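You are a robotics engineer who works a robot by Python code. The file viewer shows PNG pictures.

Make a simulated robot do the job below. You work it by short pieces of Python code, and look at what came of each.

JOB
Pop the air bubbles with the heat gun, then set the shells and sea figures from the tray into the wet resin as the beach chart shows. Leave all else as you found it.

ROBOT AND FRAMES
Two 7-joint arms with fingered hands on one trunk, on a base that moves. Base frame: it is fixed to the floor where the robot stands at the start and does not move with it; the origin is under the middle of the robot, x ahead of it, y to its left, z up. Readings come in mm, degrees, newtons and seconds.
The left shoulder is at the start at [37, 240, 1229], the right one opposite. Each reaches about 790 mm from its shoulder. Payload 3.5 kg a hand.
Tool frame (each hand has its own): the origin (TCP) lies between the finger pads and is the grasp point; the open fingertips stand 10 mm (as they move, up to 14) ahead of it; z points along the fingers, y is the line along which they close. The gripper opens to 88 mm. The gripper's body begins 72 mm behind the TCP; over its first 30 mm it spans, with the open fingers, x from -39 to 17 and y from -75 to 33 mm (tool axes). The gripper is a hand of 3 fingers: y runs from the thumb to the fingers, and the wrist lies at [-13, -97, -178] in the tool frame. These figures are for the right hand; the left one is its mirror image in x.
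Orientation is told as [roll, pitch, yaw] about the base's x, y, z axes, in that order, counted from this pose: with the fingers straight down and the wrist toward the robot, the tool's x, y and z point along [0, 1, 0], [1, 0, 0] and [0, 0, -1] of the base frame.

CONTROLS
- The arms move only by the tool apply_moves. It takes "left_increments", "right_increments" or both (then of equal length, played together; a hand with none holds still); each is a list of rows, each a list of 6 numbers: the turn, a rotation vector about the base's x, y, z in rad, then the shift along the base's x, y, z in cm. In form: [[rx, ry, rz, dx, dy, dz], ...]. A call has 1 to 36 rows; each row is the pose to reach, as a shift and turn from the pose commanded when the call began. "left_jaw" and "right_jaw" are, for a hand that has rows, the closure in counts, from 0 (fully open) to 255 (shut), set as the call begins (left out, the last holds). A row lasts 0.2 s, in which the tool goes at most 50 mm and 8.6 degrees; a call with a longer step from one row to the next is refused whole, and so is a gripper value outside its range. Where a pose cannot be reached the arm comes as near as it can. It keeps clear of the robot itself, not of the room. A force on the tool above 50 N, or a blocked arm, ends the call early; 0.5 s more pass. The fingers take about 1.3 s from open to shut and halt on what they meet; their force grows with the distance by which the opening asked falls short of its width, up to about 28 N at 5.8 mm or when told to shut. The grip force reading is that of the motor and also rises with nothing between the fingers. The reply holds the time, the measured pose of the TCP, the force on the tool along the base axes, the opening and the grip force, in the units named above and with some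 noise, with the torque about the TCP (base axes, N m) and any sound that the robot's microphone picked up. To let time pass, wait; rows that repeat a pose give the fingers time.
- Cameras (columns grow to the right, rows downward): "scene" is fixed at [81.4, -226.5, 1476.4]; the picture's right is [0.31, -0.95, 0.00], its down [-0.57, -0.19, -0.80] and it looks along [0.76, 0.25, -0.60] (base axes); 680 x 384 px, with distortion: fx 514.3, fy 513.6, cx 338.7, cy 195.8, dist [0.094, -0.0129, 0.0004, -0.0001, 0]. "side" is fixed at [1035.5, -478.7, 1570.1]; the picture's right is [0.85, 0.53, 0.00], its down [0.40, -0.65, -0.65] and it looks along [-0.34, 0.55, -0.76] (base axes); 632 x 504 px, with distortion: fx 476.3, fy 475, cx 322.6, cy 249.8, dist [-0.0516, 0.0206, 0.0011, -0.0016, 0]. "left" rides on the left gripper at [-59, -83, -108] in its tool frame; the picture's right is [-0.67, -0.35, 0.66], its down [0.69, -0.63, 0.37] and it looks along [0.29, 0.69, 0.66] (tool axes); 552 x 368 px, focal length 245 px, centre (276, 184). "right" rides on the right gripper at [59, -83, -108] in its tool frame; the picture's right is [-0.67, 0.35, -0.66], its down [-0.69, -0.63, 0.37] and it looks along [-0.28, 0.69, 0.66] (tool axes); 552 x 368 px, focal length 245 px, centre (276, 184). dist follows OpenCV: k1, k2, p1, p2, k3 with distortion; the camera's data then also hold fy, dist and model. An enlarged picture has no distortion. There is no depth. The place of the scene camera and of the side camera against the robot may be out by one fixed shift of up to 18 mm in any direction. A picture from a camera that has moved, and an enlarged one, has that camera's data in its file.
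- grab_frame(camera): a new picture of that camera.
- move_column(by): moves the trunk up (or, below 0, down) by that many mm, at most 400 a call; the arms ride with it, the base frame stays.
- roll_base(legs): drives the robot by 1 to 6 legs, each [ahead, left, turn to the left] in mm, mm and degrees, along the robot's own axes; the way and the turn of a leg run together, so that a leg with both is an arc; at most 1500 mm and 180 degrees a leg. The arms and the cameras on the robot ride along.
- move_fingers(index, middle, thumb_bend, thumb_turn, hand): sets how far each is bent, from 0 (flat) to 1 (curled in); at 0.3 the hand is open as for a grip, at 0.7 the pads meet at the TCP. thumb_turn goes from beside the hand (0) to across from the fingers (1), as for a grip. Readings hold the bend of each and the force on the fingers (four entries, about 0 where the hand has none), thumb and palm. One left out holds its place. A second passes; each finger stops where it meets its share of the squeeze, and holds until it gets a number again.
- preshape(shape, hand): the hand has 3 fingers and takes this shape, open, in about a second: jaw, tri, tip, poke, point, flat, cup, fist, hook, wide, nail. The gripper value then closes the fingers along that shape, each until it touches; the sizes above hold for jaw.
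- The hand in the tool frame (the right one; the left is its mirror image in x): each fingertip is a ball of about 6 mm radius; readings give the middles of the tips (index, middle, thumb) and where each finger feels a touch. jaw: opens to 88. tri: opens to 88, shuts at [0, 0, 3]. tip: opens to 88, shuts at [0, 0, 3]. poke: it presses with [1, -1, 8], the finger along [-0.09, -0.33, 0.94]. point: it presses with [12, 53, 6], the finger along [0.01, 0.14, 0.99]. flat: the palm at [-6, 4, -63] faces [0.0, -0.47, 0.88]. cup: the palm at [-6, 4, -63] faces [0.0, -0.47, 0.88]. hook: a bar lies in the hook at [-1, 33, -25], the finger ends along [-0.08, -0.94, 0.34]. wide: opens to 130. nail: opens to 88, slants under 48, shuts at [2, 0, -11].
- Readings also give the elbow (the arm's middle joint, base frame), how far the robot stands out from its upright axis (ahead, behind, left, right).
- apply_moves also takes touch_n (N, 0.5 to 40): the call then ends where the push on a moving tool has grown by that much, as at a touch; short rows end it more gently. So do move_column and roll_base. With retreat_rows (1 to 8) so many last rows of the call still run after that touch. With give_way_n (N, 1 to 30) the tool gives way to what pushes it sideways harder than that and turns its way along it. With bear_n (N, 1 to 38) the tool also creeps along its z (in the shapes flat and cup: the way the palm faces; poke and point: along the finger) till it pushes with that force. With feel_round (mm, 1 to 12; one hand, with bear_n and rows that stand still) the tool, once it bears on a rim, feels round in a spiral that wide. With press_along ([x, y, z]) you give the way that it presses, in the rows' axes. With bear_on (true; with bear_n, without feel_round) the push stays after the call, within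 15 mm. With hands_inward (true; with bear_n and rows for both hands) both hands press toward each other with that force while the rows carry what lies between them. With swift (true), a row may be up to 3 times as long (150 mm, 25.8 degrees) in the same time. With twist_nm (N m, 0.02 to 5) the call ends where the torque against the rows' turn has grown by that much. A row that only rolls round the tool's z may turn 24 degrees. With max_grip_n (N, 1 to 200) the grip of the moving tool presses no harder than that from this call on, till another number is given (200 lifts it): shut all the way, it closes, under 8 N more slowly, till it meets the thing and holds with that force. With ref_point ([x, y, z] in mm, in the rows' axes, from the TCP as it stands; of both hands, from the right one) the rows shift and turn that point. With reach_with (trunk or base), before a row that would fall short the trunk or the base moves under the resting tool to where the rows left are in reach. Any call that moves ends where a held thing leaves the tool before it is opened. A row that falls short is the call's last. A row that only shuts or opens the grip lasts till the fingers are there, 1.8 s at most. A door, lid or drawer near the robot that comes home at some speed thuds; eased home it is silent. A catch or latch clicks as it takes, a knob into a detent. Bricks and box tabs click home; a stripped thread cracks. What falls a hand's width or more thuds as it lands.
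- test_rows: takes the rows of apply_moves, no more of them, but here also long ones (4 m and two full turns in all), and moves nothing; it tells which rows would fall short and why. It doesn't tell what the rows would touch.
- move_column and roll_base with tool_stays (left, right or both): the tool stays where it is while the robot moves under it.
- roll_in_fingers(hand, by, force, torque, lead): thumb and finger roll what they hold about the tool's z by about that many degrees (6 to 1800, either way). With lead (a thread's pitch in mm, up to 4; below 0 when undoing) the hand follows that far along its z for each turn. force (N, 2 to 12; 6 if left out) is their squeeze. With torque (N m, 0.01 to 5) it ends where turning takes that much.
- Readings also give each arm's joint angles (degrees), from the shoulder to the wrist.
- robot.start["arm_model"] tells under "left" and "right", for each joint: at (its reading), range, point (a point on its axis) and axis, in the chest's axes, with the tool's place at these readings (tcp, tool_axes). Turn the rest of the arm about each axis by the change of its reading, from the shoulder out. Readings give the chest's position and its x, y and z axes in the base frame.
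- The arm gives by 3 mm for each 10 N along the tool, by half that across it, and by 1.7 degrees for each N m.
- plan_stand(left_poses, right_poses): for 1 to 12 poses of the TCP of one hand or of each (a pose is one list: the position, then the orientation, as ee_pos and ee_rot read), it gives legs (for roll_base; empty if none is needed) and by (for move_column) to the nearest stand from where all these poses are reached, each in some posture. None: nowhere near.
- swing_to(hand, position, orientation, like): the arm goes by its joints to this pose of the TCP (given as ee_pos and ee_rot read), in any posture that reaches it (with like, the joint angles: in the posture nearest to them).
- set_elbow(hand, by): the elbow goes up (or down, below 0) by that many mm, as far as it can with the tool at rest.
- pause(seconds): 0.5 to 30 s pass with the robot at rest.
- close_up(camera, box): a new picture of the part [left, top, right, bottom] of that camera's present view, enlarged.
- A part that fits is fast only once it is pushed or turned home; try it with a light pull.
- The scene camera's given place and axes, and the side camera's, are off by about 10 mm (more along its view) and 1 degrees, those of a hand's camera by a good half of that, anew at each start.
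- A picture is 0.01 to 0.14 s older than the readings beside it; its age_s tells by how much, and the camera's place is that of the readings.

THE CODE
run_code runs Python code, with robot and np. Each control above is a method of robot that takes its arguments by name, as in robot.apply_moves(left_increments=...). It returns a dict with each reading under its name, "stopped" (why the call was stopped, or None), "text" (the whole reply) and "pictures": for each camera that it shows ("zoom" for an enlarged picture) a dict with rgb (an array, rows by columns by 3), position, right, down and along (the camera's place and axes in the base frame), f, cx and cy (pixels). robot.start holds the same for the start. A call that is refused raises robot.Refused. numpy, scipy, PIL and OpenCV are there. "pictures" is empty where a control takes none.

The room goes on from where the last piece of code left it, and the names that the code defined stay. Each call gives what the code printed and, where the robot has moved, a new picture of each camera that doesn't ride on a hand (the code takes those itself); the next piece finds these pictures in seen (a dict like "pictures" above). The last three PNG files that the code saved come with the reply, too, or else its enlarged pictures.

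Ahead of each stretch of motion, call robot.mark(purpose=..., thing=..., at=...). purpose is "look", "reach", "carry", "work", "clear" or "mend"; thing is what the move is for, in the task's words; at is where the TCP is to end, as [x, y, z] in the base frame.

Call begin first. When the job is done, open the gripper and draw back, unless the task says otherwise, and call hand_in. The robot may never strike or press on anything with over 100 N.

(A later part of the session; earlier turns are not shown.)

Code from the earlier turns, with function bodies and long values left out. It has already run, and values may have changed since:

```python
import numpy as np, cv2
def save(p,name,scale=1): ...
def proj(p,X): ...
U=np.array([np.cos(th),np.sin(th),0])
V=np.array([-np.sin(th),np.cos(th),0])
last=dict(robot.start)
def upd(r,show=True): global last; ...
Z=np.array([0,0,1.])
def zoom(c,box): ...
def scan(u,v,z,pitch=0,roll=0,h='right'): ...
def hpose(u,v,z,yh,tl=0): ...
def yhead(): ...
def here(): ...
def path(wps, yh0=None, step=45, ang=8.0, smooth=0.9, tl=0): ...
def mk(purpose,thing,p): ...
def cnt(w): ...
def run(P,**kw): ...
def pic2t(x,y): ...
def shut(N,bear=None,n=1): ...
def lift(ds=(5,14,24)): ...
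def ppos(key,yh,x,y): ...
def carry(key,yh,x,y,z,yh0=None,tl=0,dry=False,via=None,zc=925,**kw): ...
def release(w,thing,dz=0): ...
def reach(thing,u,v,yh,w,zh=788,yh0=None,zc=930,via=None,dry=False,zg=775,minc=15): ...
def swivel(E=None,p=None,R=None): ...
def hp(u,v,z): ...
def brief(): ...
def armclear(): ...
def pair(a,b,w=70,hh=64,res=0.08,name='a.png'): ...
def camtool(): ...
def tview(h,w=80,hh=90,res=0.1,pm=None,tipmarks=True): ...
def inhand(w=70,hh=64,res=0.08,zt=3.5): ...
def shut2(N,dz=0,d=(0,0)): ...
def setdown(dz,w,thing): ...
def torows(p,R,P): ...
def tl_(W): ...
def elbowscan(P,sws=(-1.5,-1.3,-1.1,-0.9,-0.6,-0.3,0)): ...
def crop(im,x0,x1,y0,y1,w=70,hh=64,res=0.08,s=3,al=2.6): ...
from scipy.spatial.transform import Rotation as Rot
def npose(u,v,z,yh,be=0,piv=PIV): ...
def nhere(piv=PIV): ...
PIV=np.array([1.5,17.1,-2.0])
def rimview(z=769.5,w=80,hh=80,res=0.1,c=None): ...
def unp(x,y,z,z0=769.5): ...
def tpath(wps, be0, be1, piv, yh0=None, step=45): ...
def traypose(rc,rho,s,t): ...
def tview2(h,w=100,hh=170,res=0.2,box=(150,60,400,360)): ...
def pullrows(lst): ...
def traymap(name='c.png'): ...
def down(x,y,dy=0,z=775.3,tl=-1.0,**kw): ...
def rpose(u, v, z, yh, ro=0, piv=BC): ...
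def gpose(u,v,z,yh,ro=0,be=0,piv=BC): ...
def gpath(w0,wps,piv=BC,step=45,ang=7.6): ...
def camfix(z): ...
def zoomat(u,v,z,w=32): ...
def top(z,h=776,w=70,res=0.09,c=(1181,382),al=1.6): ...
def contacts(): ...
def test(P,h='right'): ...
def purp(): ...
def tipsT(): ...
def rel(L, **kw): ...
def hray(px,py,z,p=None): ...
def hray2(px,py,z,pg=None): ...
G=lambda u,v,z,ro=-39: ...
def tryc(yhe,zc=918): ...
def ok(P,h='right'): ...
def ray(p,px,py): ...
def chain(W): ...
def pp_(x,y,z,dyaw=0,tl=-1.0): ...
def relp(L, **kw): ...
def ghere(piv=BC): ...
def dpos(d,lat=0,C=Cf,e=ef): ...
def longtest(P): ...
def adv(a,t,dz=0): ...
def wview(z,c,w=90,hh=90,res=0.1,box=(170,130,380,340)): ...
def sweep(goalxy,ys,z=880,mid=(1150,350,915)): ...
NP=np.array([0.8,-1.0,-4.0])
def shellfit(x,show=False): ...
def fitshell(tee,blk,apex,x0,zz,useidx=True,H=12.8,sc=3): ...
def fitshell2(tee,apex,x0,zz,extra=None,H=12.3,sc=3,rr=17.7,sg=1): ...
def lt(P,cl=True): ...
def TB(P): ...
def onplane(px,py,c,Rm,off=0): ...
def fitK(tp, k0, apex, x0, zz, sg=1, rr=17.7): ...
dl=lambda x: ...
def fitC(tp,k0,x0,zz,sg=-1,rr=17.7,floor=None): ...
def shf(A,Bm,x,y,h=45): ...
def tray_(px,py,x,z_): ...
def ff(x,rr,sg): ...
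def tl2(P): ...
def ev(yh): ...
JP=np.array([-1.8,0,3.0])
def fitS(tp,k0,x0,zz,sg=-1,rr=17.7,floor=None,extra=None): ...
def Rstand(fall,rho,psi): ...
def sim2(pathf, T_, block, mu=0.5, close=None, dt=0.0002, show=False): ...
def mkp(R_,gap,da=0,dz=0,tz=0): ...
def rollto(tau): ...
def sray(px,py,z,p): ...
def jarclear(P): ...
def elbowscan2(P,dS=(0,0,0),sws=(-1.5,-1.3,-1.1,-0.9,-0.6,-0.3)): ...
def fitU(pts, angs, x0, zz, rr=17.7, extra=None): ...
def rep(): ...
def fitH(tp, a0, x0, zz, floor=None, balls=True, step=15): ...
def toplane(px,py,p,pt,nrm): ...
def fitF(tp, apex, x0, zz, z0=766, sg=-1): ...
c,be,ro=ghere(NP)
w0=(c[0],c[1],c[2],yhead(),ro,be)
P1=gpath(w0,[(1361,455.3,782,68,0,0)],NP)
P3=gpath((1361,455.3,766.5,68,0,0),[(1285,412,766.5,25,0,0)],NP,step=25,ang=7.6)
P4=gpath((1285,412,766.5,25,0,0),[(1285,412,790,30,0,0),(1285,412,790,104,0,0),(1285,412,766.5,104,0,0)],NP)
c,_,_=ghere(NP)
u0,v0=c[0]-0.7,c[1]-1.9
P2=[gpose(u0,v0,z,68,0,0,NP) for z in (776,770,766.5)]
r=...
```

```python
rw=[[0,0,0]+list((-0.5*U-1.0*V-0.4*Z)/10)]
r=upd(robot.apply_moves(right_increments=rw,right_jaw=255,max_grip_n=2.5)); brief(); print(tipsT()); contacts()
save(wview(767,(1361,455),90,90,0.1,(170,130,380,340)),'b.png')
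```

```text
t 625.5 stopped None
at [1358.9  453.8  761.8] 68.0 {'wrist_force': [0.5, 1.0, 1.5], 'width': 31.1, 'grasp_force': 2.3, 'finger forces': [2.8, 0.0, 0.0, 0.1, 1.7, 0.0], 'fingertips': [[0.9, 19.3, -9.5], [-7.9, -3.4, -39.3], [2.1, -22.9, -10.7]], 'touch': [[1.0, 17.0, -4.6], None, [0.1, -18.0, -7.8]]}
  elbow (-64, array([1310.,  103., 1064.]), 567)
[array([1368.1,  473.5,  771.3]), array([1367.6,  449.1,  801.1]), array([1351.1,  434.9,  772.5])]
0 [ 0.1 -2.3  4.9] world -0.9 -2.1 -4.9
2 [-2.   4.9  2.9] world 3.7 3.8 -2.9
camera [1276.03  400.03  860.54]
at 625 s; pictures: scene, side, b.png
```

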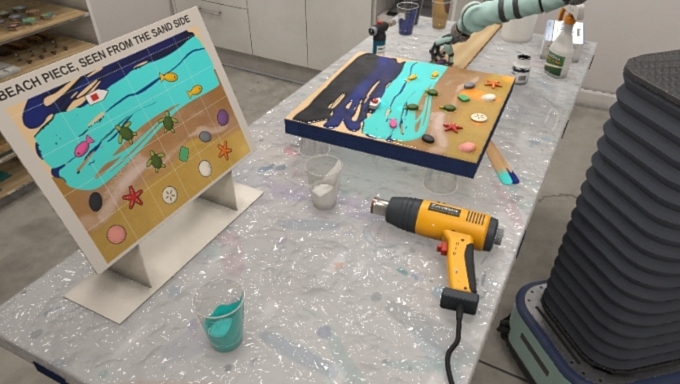

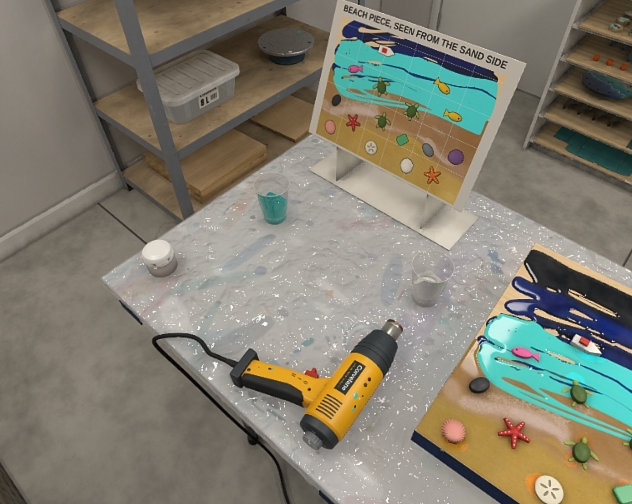

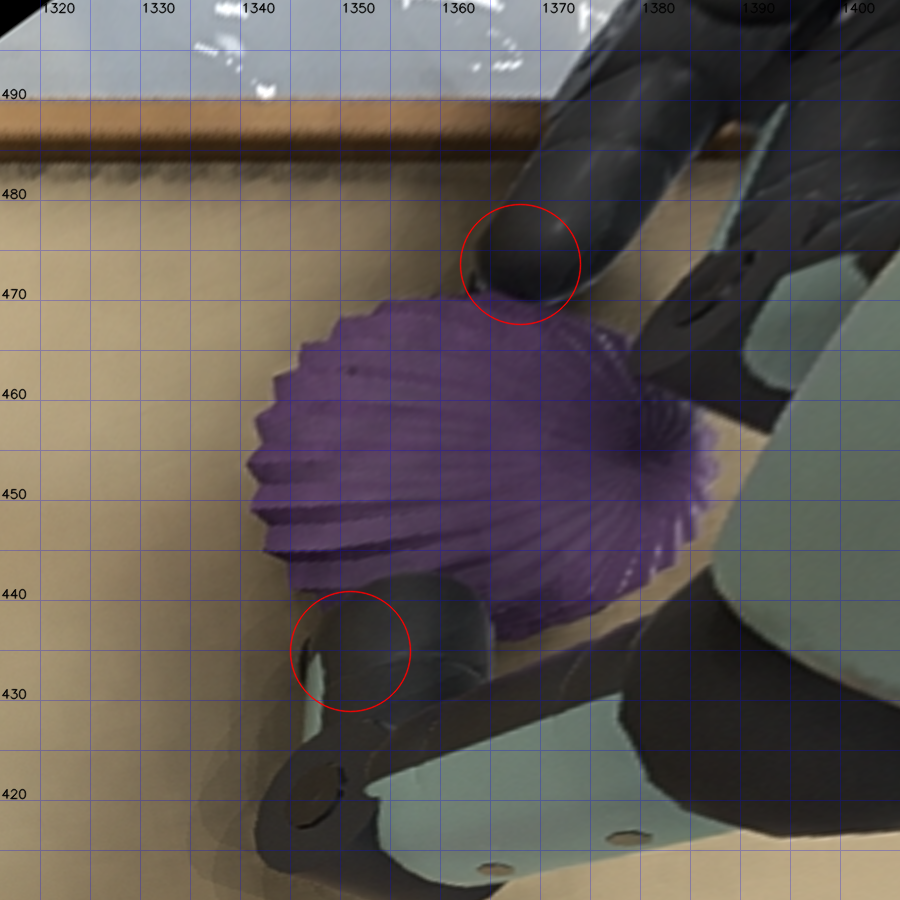

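```python
c,_,_=ghere(NP); print(c)
P3=gpath((c[0],c[1],766.6,68,0,0),[(1285,408,766.6,22,0,0)],NP,step=25,ang=7.6)
elbowscan(P3)
mk('carry','purple shell',P3[-1][0])
r=run(P3); print(tipsT()); contacts()
save(wview(767,(1285,402),90,90,0.1,(170,130,380,340)),'b.png')
```

```text
[1360.54  454.67  765.8 ]
{-86: (70, 'canvas', 7), -74: (70, 'canvas', 7), -63: (70, 'canvas', 7), -52: (70, 'canvas', 7), -34: (70, 'canvas', 7), -17: (70, 'canvas', 7), 0: (70, 'canvas', 7)}
t 627.9 stopped None
at [1282.4  407.9  762.2] 22.3 {'wrist_force': [-0.5, 0.0, 3.4], 'width': 28.6, 'grasp_force': 2.5, 'finger forces': [3.3, 0.1, 0.2, 0.1, 4.0, 0.0], 'fingertips': [[0.6, 19.0, -11.0], [-8.0, -2.9, -44.1], [2.1, -22.9, -10.7]], 'touch': [[-0.9, 16.2, -6.0], None, [-2.5, -19.0, -6.0]]}
  elbow (-31, array([1231.,   87., 1014.]), 538)
[array([1302.8,  414.8,  773.2]), array([1285.8,  398.7,  806.3]), array([1263.4,  400.2,  772.9])]
0 [-1.5 -2.8  5. ] world -2.0 -2.5 -5.0
2 [-4.6  3.9  4.7] world 5.4 -2.8 -4.7
camera [1189.11  429.46  862.45]
at 628 s; pictures: scene, side, b.png
```

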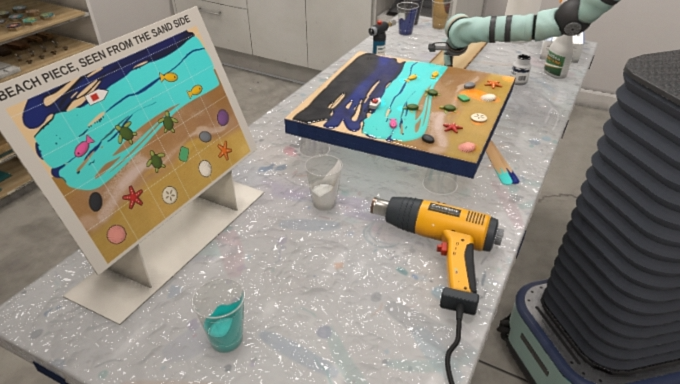

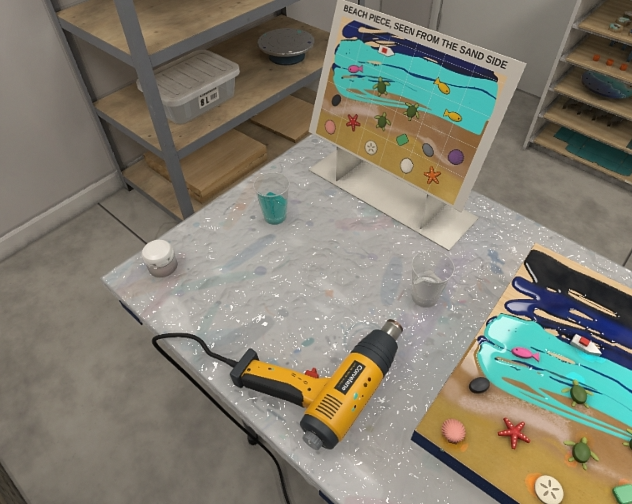

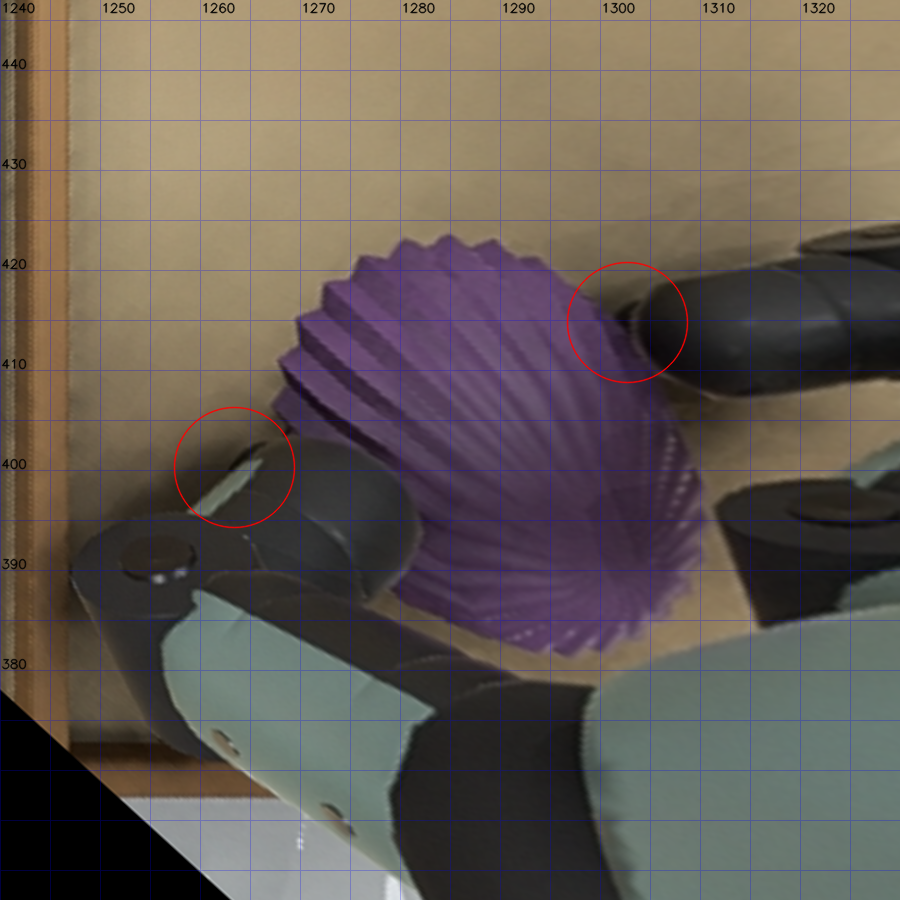

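```python
zz=zoom('right',[205,165,345,295]); save(zz,'a.png',2); print(zz['rgb'].shape)
```

```text
(368, 552, 3)
at 628 s; pictures: a.png
```

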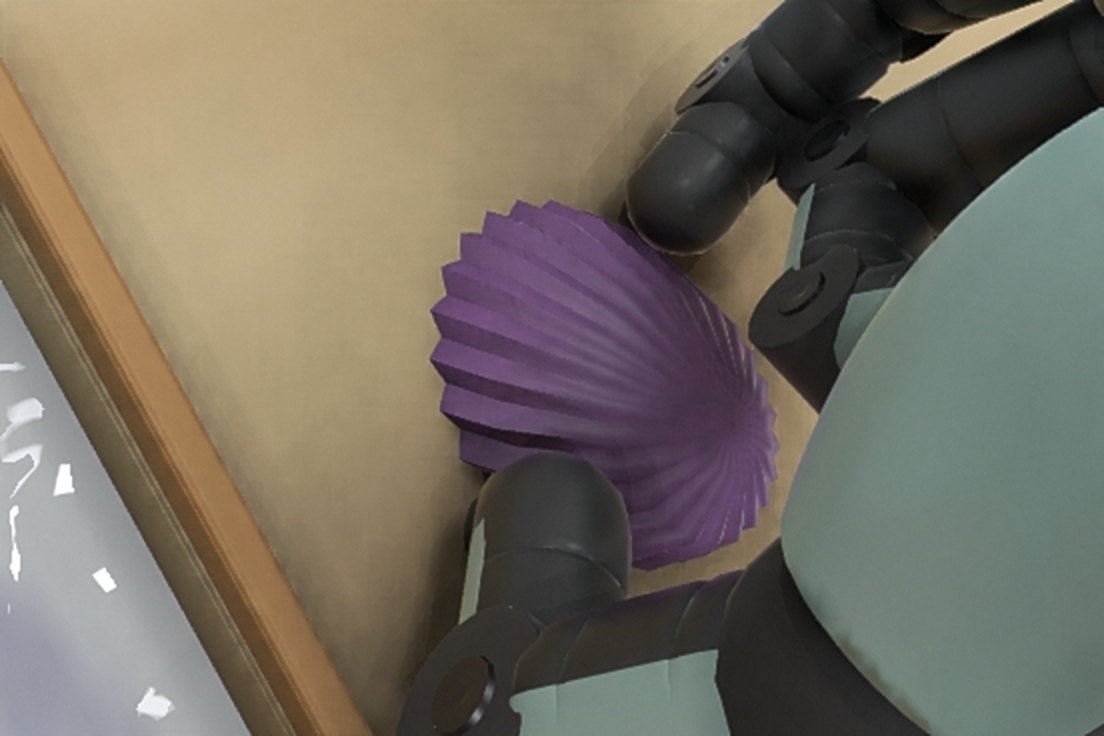

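```python
tp=np.array([(460,458),(441,410),(431,359),(431,311),(442,267),(461,234),(487,211),(518,200),(551,200)],float)/2
x=fitF(tp,(732,424),(1284,406,180),zz)
```

```text
[1285.75  405.86  179.45   17.63] rms 0.21
12.3 11.0 104.0
13.5 10.3 97.0
15 9.6 86.9
at 628 s; pictures: none, as the robot has not moved
```

```python
c,_,_=ghere(NP); print(c)
mk('carry','purple shell',gpose(c[0],c[1]+7,766.8,22,0,0,NP)[0])
r=rel([(0,7,0.3)])
c,_,_=ghere(NP)
uS,vS=1286.1,411.5
P=[gpose(c[0],c[1],766.9,22,0,0,NP),gpose(c[0],c[1],771,22,0,0,NP)]+gpath((c[0],c[1],771,22,0,0),[(c[0],c[1],786,32,0,0),(uS,vS,787,90,0,0),(uS,vS,781,104.5,0,0)],NP)
elbowscan(P)
mk('reach','purple shell',gpose(uS,vS,766.5,104.5,0,0,NP)[0])
r=run(P,right_jaw=cnt(44),max_grip_n=20); print(tipsT())
save(wview(767,(1286,408),90,90,0.1,(170,130,380,340)),'b.png')
zz=zoom('right',[205,165,345,295]); save(zz,'a.png',2)
```

```text
[1284.18  407.33  766.2 ]
at [1283.6  415.3  763.3] 22.2 {'wrist_force': [-0.8, -1.1, 1.4], 'width': 28.6, 'grasp_force': 2.9, 'finger forces': [3.0, 0.1, 0.0, 0.0, 3.2, 0.1], 'fingertips': [[0.6, 19.0, -11.0], [-8.0, -2.9, -44.1], [2.1, -22.9, -10.7]], 'touch': [[-0.9, 16.1, -6.7], None, [-1.7, -18.8, -5.9]]}
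  elbow (-30, array([1230.,   87., 1015.]), 544)
{-86: (71, 'canvas', 0), -74: (64, 'sprayh1', 11), -63: (64, 'sprayh1', 12), -52: (71, 'canvas', 0), -34: (71, 'canvas', 0), -17: (71, 'canvas', 0), 0: (71, 'canvas', 0)}
t 632.1 stopped None
at [1286.1  409.5  775.5] 104.8 {'wrist_force': [0.0, 0.4, -0.1], 'width': 43.3, 'grasp_force': 0.1, 'finger forces': [0.1, 0.1, 0.0, 0.1, 0.1, 0.0], 'fingertips': [[0.0, 27.7, -11.3], [-7.6, -3.3, -40.4], [0.1, -29.8, -10.7]], 'touch': [[-0.9, 16.1, -6.7], None, [-1.7, -18.8, -5.9]]}
  elbow (-90, array([1365.,   77., 1102.]), 527)
[array([1280.4,  439.1,  786.9]), array([1295.9,  411. ,  815.8]), array([1295. ,  383.5,  786. ])]
camera [1253.79  316.78  875.74]
at 632 s; pictures: scene, side, b.png, a.png
```

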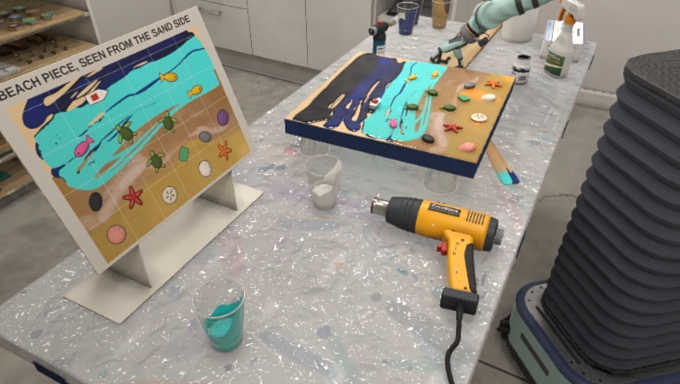

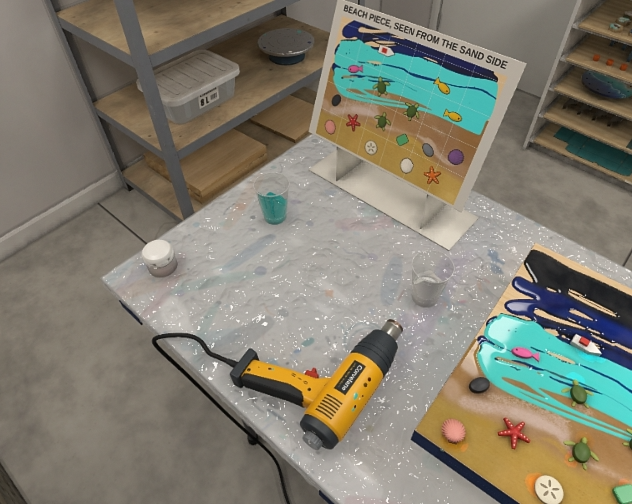

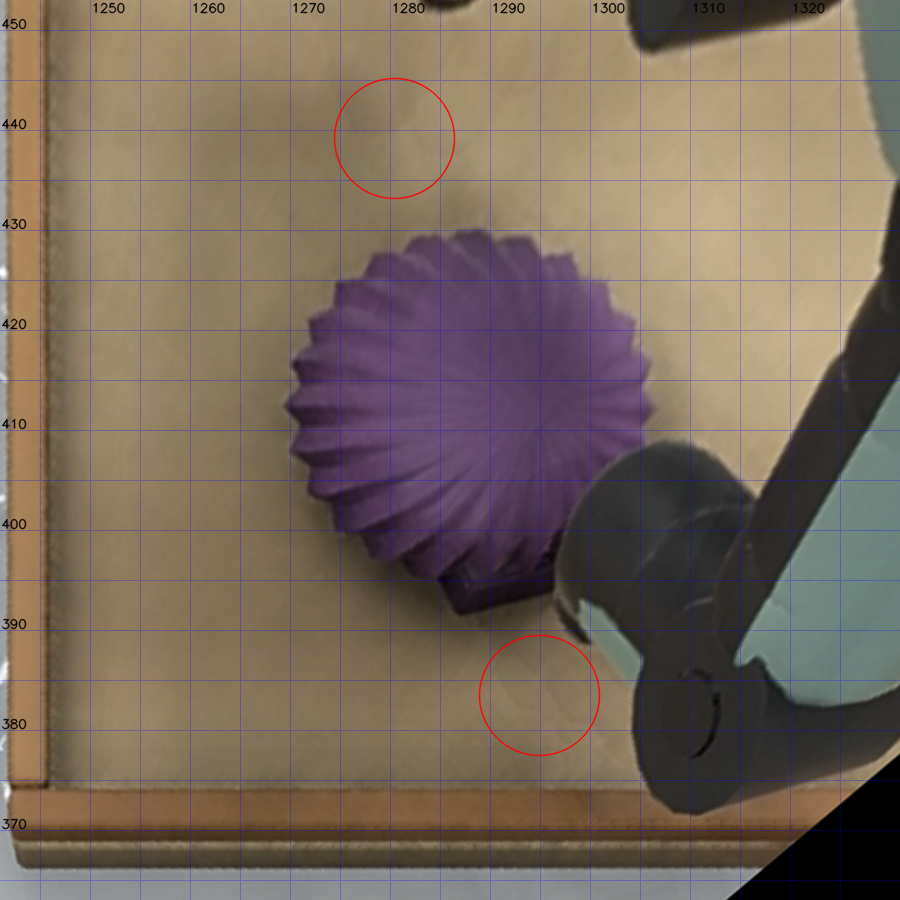

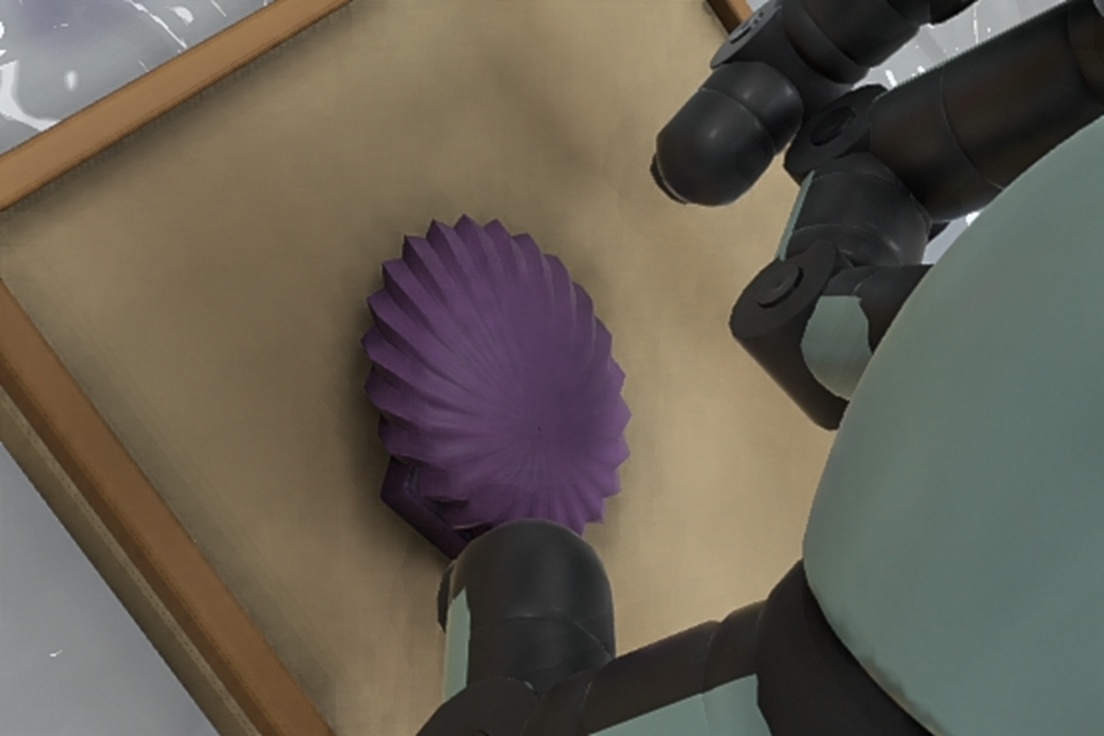

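```python
c,_,_=ghere(NP); print(c)
u0,v0=c[0]+0.5,c[1]
P2=[gpose(u0,v0,z,104.5,0,0,NP) for z in (773,768,766.3)]
r=run(P2); print(tipsT())
if r and not r['stopped']:
    r=upd(robot.apply_moves(right_increments=[[0]*6],right_jaw=255,max_grip_n=2.5)); brief(); print(tipsT()); contacts()
print(ghere(PIV))
zz=zoom('right',[205,165,345,295]); save(zz,'a.png',2)
save(wview(767,(1286,408),90,90,0.1,(170,130,380,340)),'b.png')
```

```text
[1286.92  411.18  779.5 ]
t 633.5 stopped None
at [1286.8  409.4  761.7] 104.8 {'wrist_force': [-0.3, -0.4, -0.1], 'width': 43.3, 'grasp_force': 0.1, 'finger forces': [0.1, 0.0, 0.0, 0.0, 0.0, 0.0], 'fingertips': [[0.0, 27.7, -11.3], [-7.6, -3.3, -40.4], [0.1, -29.8, -10.7]], 'touch': [[-0.9, 16.1, -6.7], None, [-1.7, -18.8, -5.9]]}
  elbow (-88, array([1361.,   78., 1092.]), 534)
[array([1281.1,  439. ,  773. ]), array([1296.3,  410.9,  802.1]), array([1295.6,  383.3,  772.4])]
t 634.8 stopped None
at [1286.   408.5  764.3] 104.8 {'wrist_force': [-0.6, 0.7, 1.8], 'width': 31.7, 'grasp_force': 2.5, 'finger forces': [2.4, 0.0, 0.0, 0.1, 2.4, 0.0], 'fingertips': [[1.2, 19.7, -10.8], [-7.8, -3.0, -42.2], [1.5, -24.1, -12.5]], 'touch': [[0.4, 16.8, -5.0], None, [0.6, -18.9, -10.7]]}
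  elbow (-88, array([1361.,   78., 1092.]), 532)
[array([1281.1,  430.1,  775.1]), array([1295.5,  410.4,  806.5]), array([1292. ,  387.6,  776.8])]
0 [-0.8 -2.9  5.8] world 1.5 -2.6 -5.8
2 [-0.9  5.2  1.8] world -0.5 5.3 -1.8
(array([1281.48,  427.48,  766.3 ]), np.float64(-6.212020862233431e-18), np.float64(-0.09999999999999999))
camera [1251.97  316.94  863.34]
at 635 s; pictures: scene, side, a.png, b.png
```

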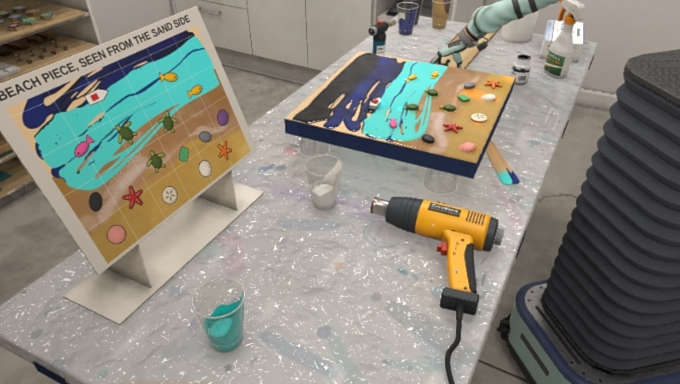

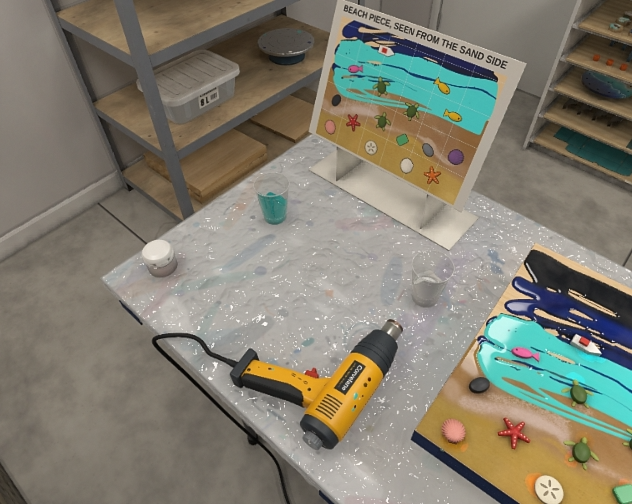

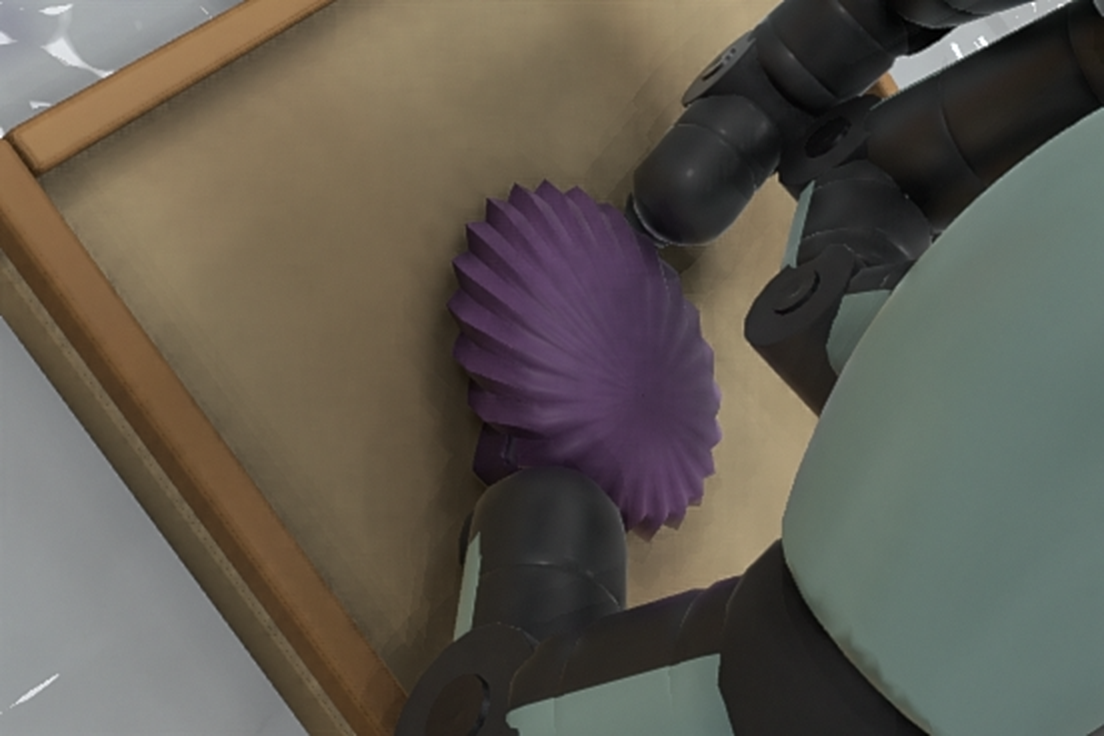

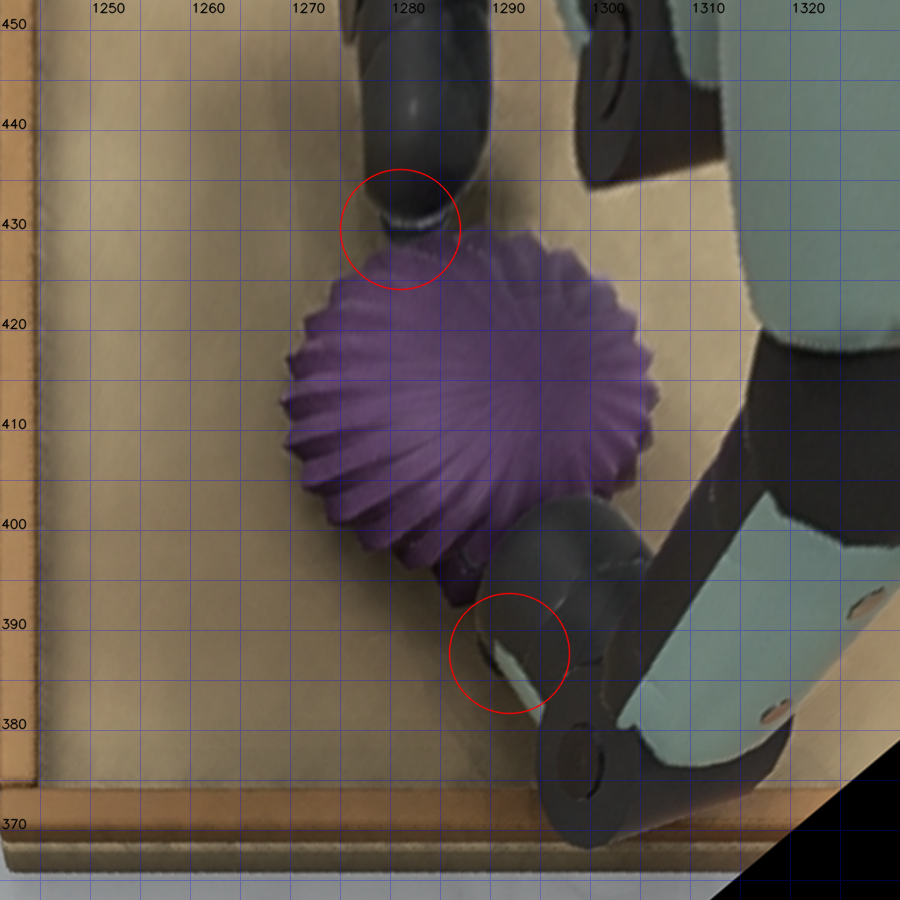

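```python
c,_,_=ghere(PIV); y0=yhead(); u0,v0,z0=c
P=[npose(u0,v0-3,z0,y0-7.4),npose(u0,v0-6,z0,y0-14.8),npose(u0,v0-7,z0,y0-14.8,8),npose(u0,v0-8,z0,y0-14.8,16),npose(u0,406,z0,y0-14.8,16),npose(u0,392,z0,y0-14.8,16),npose(u0,383,z0,y0-14.8,16)]
elbowscan(P); print(jarclear(P))
mk('carry','purple shell',P[-1][0])
r=run(P); contacts()
zz=zoom('right',[205,165,345,295]); save(zz,'a.png',2)
```

```text
{-86: (68, 'sprayh1', 0), -74: (61, 'sprayh1', 1), -63: (62, 'sprayh1', 6), -52: (72, 'sprayh1', 6), -34: (79, 'navy', 0), -17: (78, 'navy', 0), 0: (81, 'navy', 0)}
(117, 6, (-8, -45, -85))
t 636.6 stopped None
at [1279.8  364.7  768.7] 89.6 {'wrist_force': [0.3, 1.2, 3.4], 'width': 31.7, 'grasp_force': 2.5, 'finger forces': [4.9, 0.0, 0.1, 0.0, 2.4, 0.0], 'fingertips': [[0.7, 21.1, -10.6], [-8.1, -3.5, -43.9], [0.8, -23.9, -10.8]], 'touch': [[-0.9, 18.4, -6.2], None, [1.5, -19.3, -10.7]]}
  elbow (-82, array([1361.,   75., 1090.]), 511)
0 [-1.6 -2.7  4.4] world 1.6 -3.8 -3.5
2 [0.7 4.6 0.1] world -0.7 4.4 -1.3
at 637 s; pictures: scene, side, a.png
```

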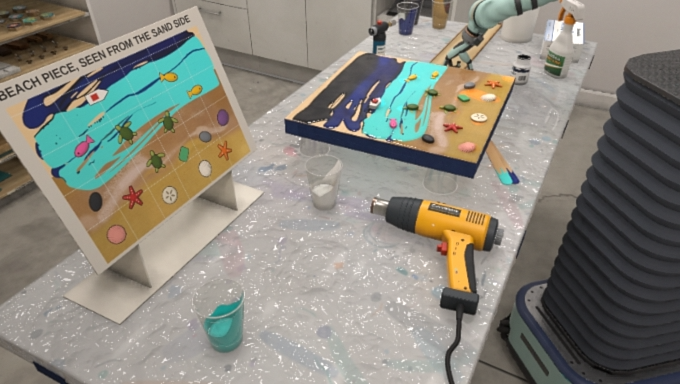

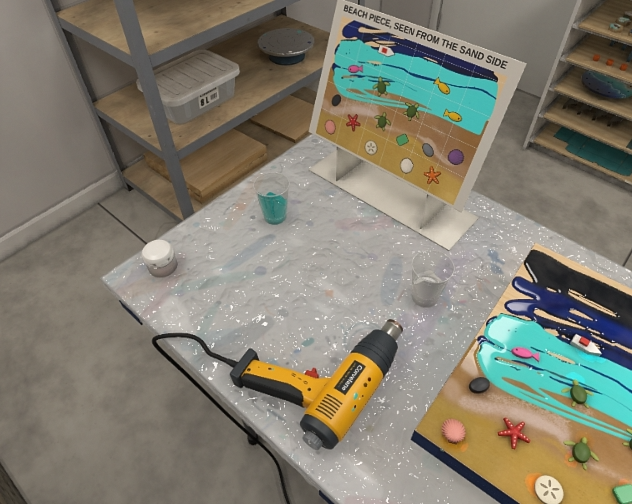

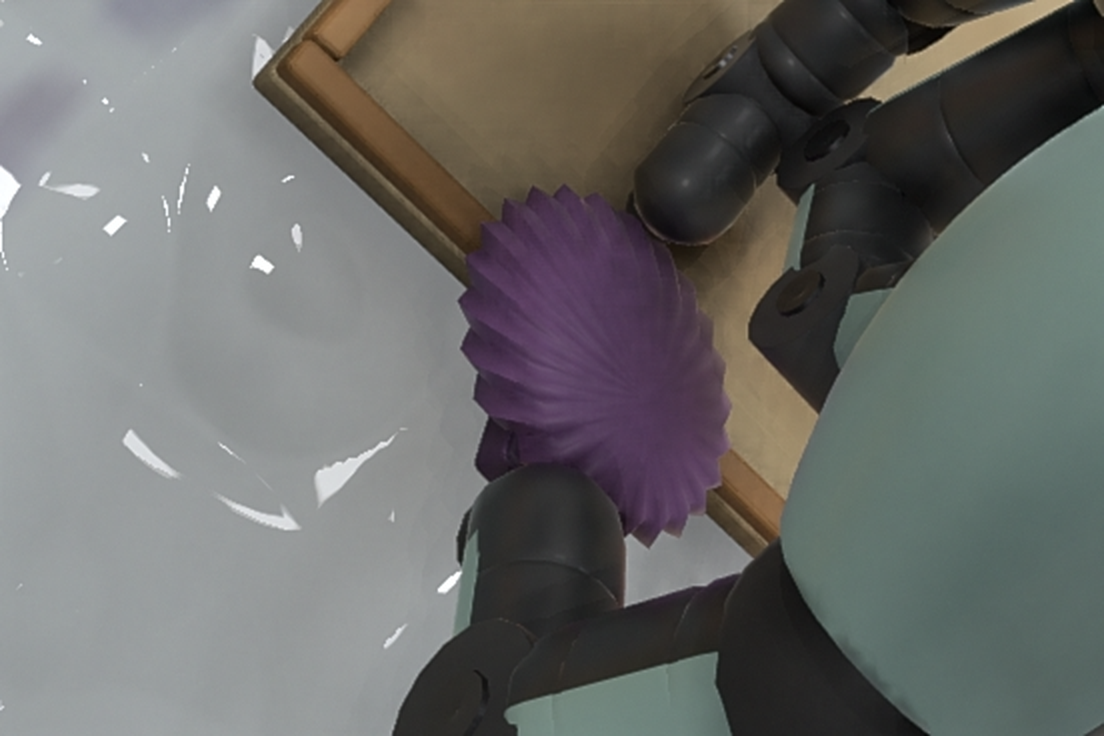

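```python
c,_,_=ghere(PIV); y0=yhead(); u0,v0,z0=c
P=[npose(u0,v0+1,z0+0.5,y0,16),npose(u0,v0+3,z0+3,y0,15),npose(u0,v0+3,z0+14,y0,9),npose(u0,v0+2,z0+28,y0,2),npose(u0,v0,z0+34,y0,-3)]
mk('reach','purple shell',P[-1][0])
r=run(P,right_jaw=cnt(58),max_grip_n=20); print(tipsT())
zz=zoom('right',[185,165,365,345]); save(zz,'a.png',2)
```

```text
t 638.5 stopped None
at [1280.3  361.4  794.5] 89.8 {'wrist_force': [-0.3, 0.1, 0.6], 'width': 58.0, 'grasp_force': 0.1, 'finger forces': [0.1, 0.1, 0.1, 0.0, 0.0, 0.1], 'fingertips': [[-0.5, 34.7, -5.5], [-7.1, -3.2, -40.3], [-0.4, -36.1, -5.1]], 'touch': [[-0.9, 18.4, -6.2], None, [1.5, -19.3, -10.7]]}
  elbow (-80, array([1386.,   15., 1083.]), 463)
[array([1282.9,  398.2,  801.5]), array([1289.4,  359. ,  834.7]), array([1282.7,  327.5,  798.2])]
at 638 s; pictures: scene, side, a.png
```

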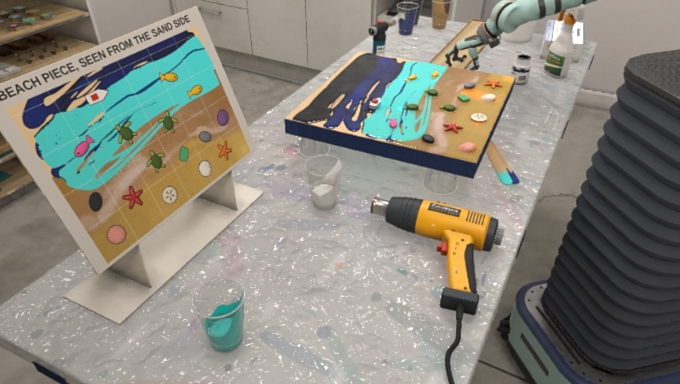

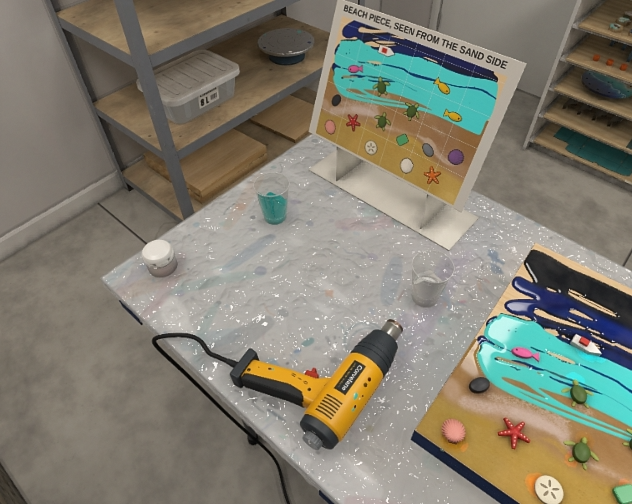

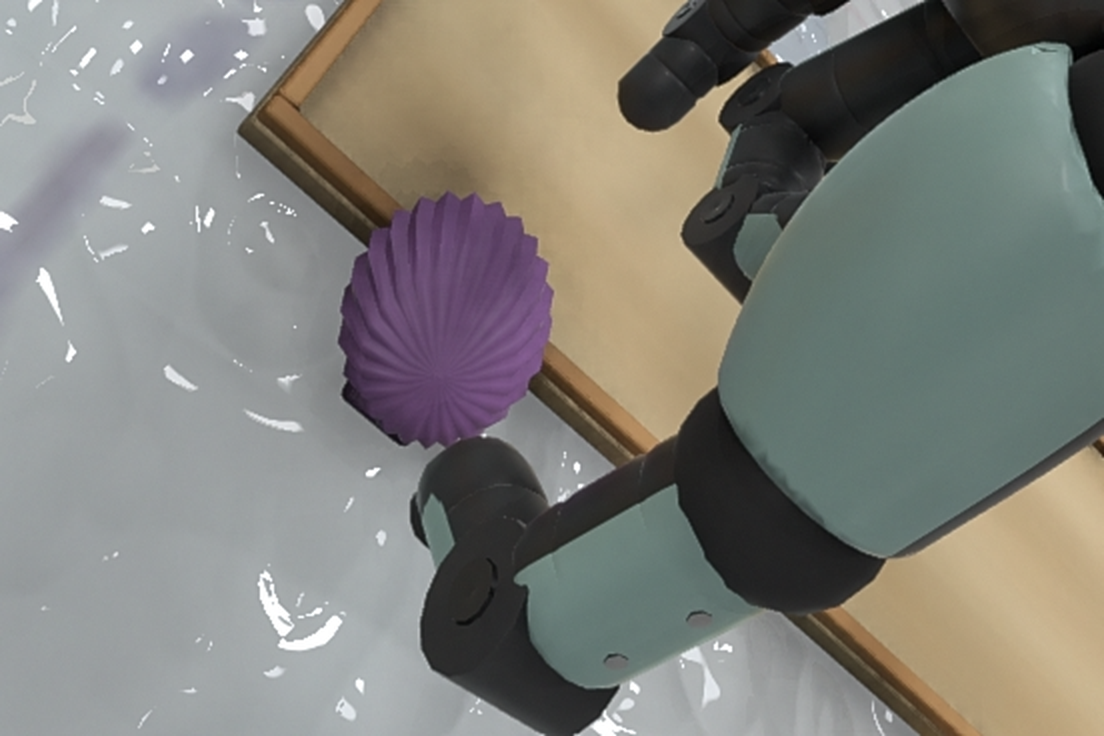

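```python
zz=zoom('right',[200,200,300,290]); save(zz,'a.png',2); print(armclear(), last['chest position'], last['trunk travel left (down, up)'])
```

```text
{'sprayh1': 50} [1282.8, -655.7, 1259.7] [-336.0, 119.0]
at 638 s; pictures: a.png
```

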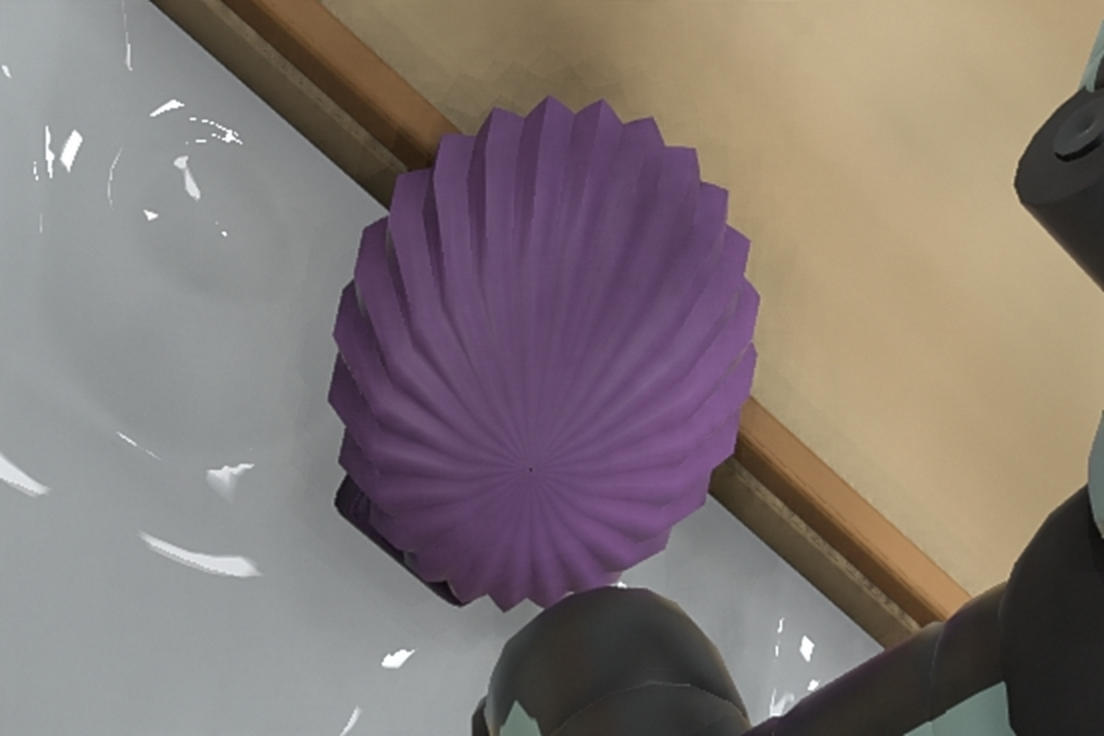

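```python
tp=np.array([(364,229),(398,175),(442,135),(494,108),(549,96),(604,99),(653,118),(695,149),(728,190),(750,241),(760,297),(757,355)],float)/2
R0=Rot.from_euler('ZY',[90,-27],degrees=True).as_matrix()
for k0 in (-5,-6):
    c_,Rm=fitK(tp,k0,np.array([531,469])/2,(np.array([1281,366,769.]),R0),zz,sg=-1)
    print(' fan edge',(c_+17.7*Rm[:,0]).round(1),'hinge',(c_-20.5*Rm[:,0]).round(1),'block px',[(proj(zz,TB((c_+Rm@np.array(m))[None]))[0]*2).round() for m in [(-20.5,5.6,0),(-20.5,-5.6,0),(-20.5,5.6,7),(-20.5,-5.6,7)]])
for px in [(437,105),(750,398),(970,598),(320,0)]: print(hray(px[0]/2,px[1]/2,769.5,zz))
for px in [(150,0),(388,207),(710,494),(884,646)]: print(hray(px[0]/2,px[1]/2,760,zz))
```

```text
c [1283.4  365.9  768.3] fan dir [0.01 0.9  0.44] dome dir [ 0.   -0.44  0.9 ] rest [11.  12.4] rms 0.26
 fan edge [1283.6  381.8  776.1] hinge [1283.3  347.4  759.3] block px [array([333., 501.]), array([441., 591.]), array([362., 520.]), array([474., 614.])]
c [1285.2  369.4  763.8] fan dir [-0.25  0.83  0.49] dome dir [-0.07 -0.52  0.85] rest [10.6 11.1] rms 0.91
 fan edge [1280.7  384.2  772.5] hinge [1290.3  352.3  753.7] block px [array([376., 533.]), array([501., 587.]), array([394., 555.]), array([524., 611.])]
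[1265.04  372.54  769.5 ]
[1301.5   372.08  769.5 ]
[1330.    372.19  769.5 ]
[1252.75  372.38  769.5 ]
[1244.35  368.97  760.  ]
[1269.27  369.24  760.  ]
[1307.4   369.14  760.  ]
[1330.19  369.32  760.  ]
at 638 s; pictures: none, as the robot has not moved
```

```python
mk('reach','purple shell',gpose(1283.5,363.4,769.6,90,0,-6,JP)[0])
r=upd(robot.preshape(shape='jaw',hand='right')); brief()
c,be,ro=ghere(JP); print(c,be,ro)
P=[gpose(1283.5,363.4,z,90,0,b,JP) for z,b in ((789,-5),(785,-6),(783,-6))]
r=run(P,right_jaw=cnt(45),max_grip_n=20); print(tipsT(),ghere(JP))
zz=zoom('right',[205,165,345,295]); save(zz,'a.png',2)
```

```text
t 639.4 stopped None
at [1280.3  361.4  794.2] 89.9 {'wrist_force': [0.1, -0.9, 0.2], 'width': 80.0, 'grasp_force': 0.1, 'finger forces': [0.0, 0.0, 0.0, 0.0, 0.0, 0.1], 'fingertips': [[4.7, 48.4, 1.7], [-9.5, 44.6, 3.6], [0.4, -50.1, 0.8]], 'touch': [[-0.9, 18.4, -6.2], None, [1.5, -19.3, -10.7]]}
  elbow (-80, array([1388.,   13., 1082.]), 463)
[1284.15  363.9   791.3 ] -2.3000000000000003 0.09991943942974256
t 640.6 stopped None
at [1278.9  362.1  785.7] 90.3 {'wrist_force': [0.8, 0.1, -0.2], 'width': 49.2, 'grasp_force': 0.1, 'finger forces': [0.0, 0.0, 0.1, 0.1, 0.0, 0.0], 'fingertips': [[4.8, 30.1, 4.3], [-8.2, 30.2, 2.9], [-0.3, -31.5, 2.4]], 'touch': [[-0.9, 18.4, -6.2], None, [1.5, -19.3, -10.7]]}
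  elbow (-77, array([1379.,    3., 1069.]), 465)
[array([1276. ,  394.8,  785. ]), array([1289. ,  394.8,  786.4]), array([1281.4,  333.4,  780.2])] (array([1282.73,  364.78,  783.02]), np.float64(-6.2), np.float64(-0.19883018808479555))
at 641 s; pictures: scene, side, a.png
```

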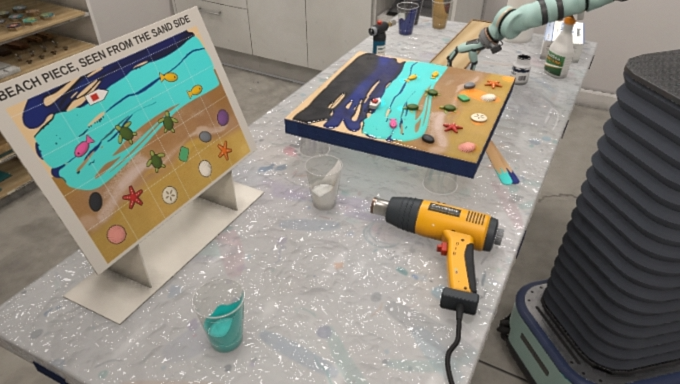

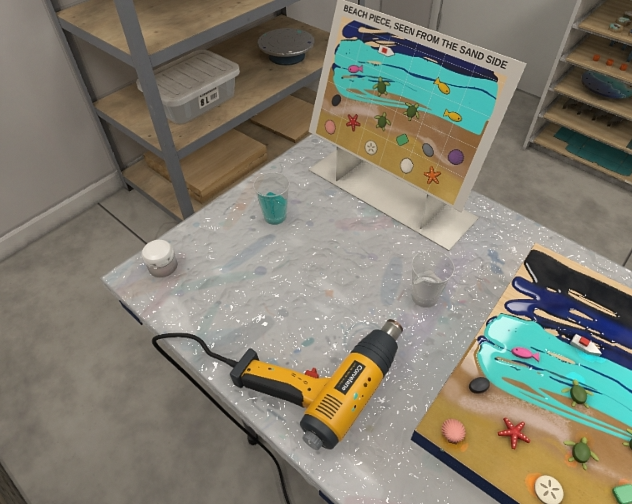

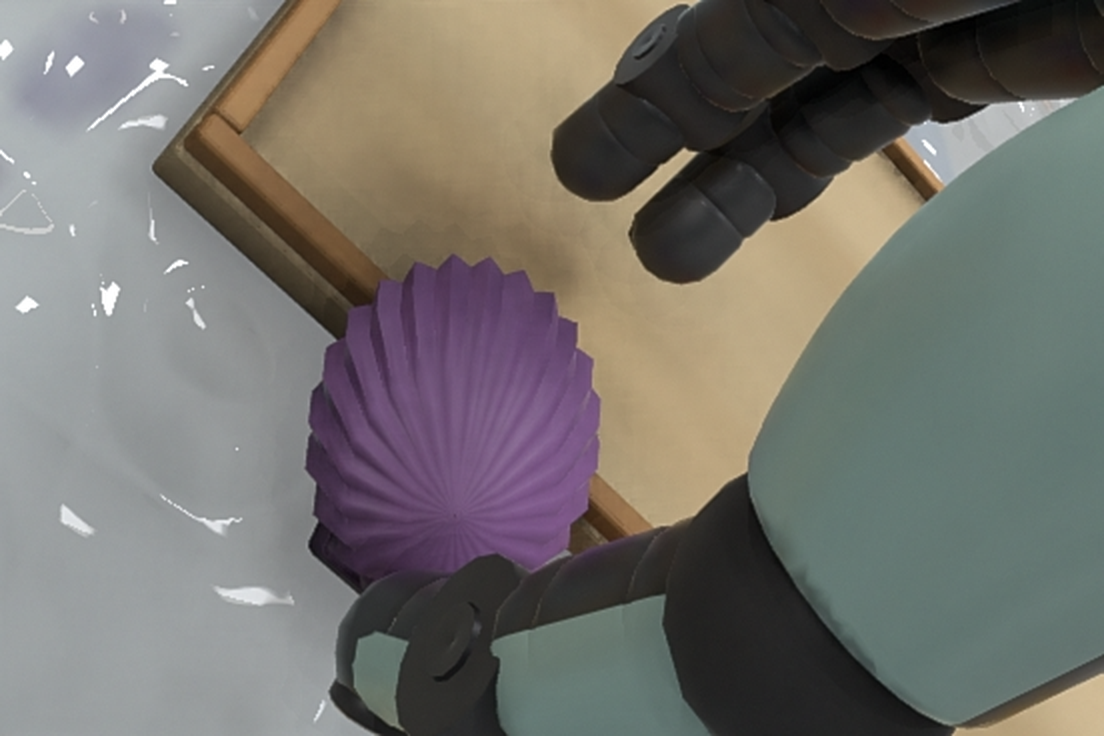

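```python
P=[gpose(1284.0,362.8,z,90,0,-6,JP) for z in (777,772,770.1)]
r=run(P,right_jaw=cnt(39),touch_n=3); print(tipsT(),ghere(JP))
zz=zoom('right',[205,165,345,295]); save(zz,'a.png',2)
```

```text
t 641.5 stopped None
at [1281.1  360.9  772.4] 90.3 {'wrist_force': [0.5, 0.2, 0.5], 'width': 38.6, 'grasp_force': 0.1, 'finger forces': [0.1, 0.9, 0.0, 0.0, 0.1, 0.0], 'fingertips': [[4.7, 25.2, 3.5], [-8.4, 25.0, 2.7], [0.3, -26.2, 2.1]], 'touch': [None, [-5.9, 23.6, 10.2], None]}
  elbow (-77, array([1378.,    0., 1061.]), 474)
[array([1278.2,  388.7,  771.9]), array([1291.3,  388.5,  772.7]), array([1282.9,  337.5,  767.8])] (array([1284.85,  363.63,  769.72]), np.float64(-6.2), np.float64(-0.19883018808479555))
at 641 s; pictures: scene, side, a.png
```

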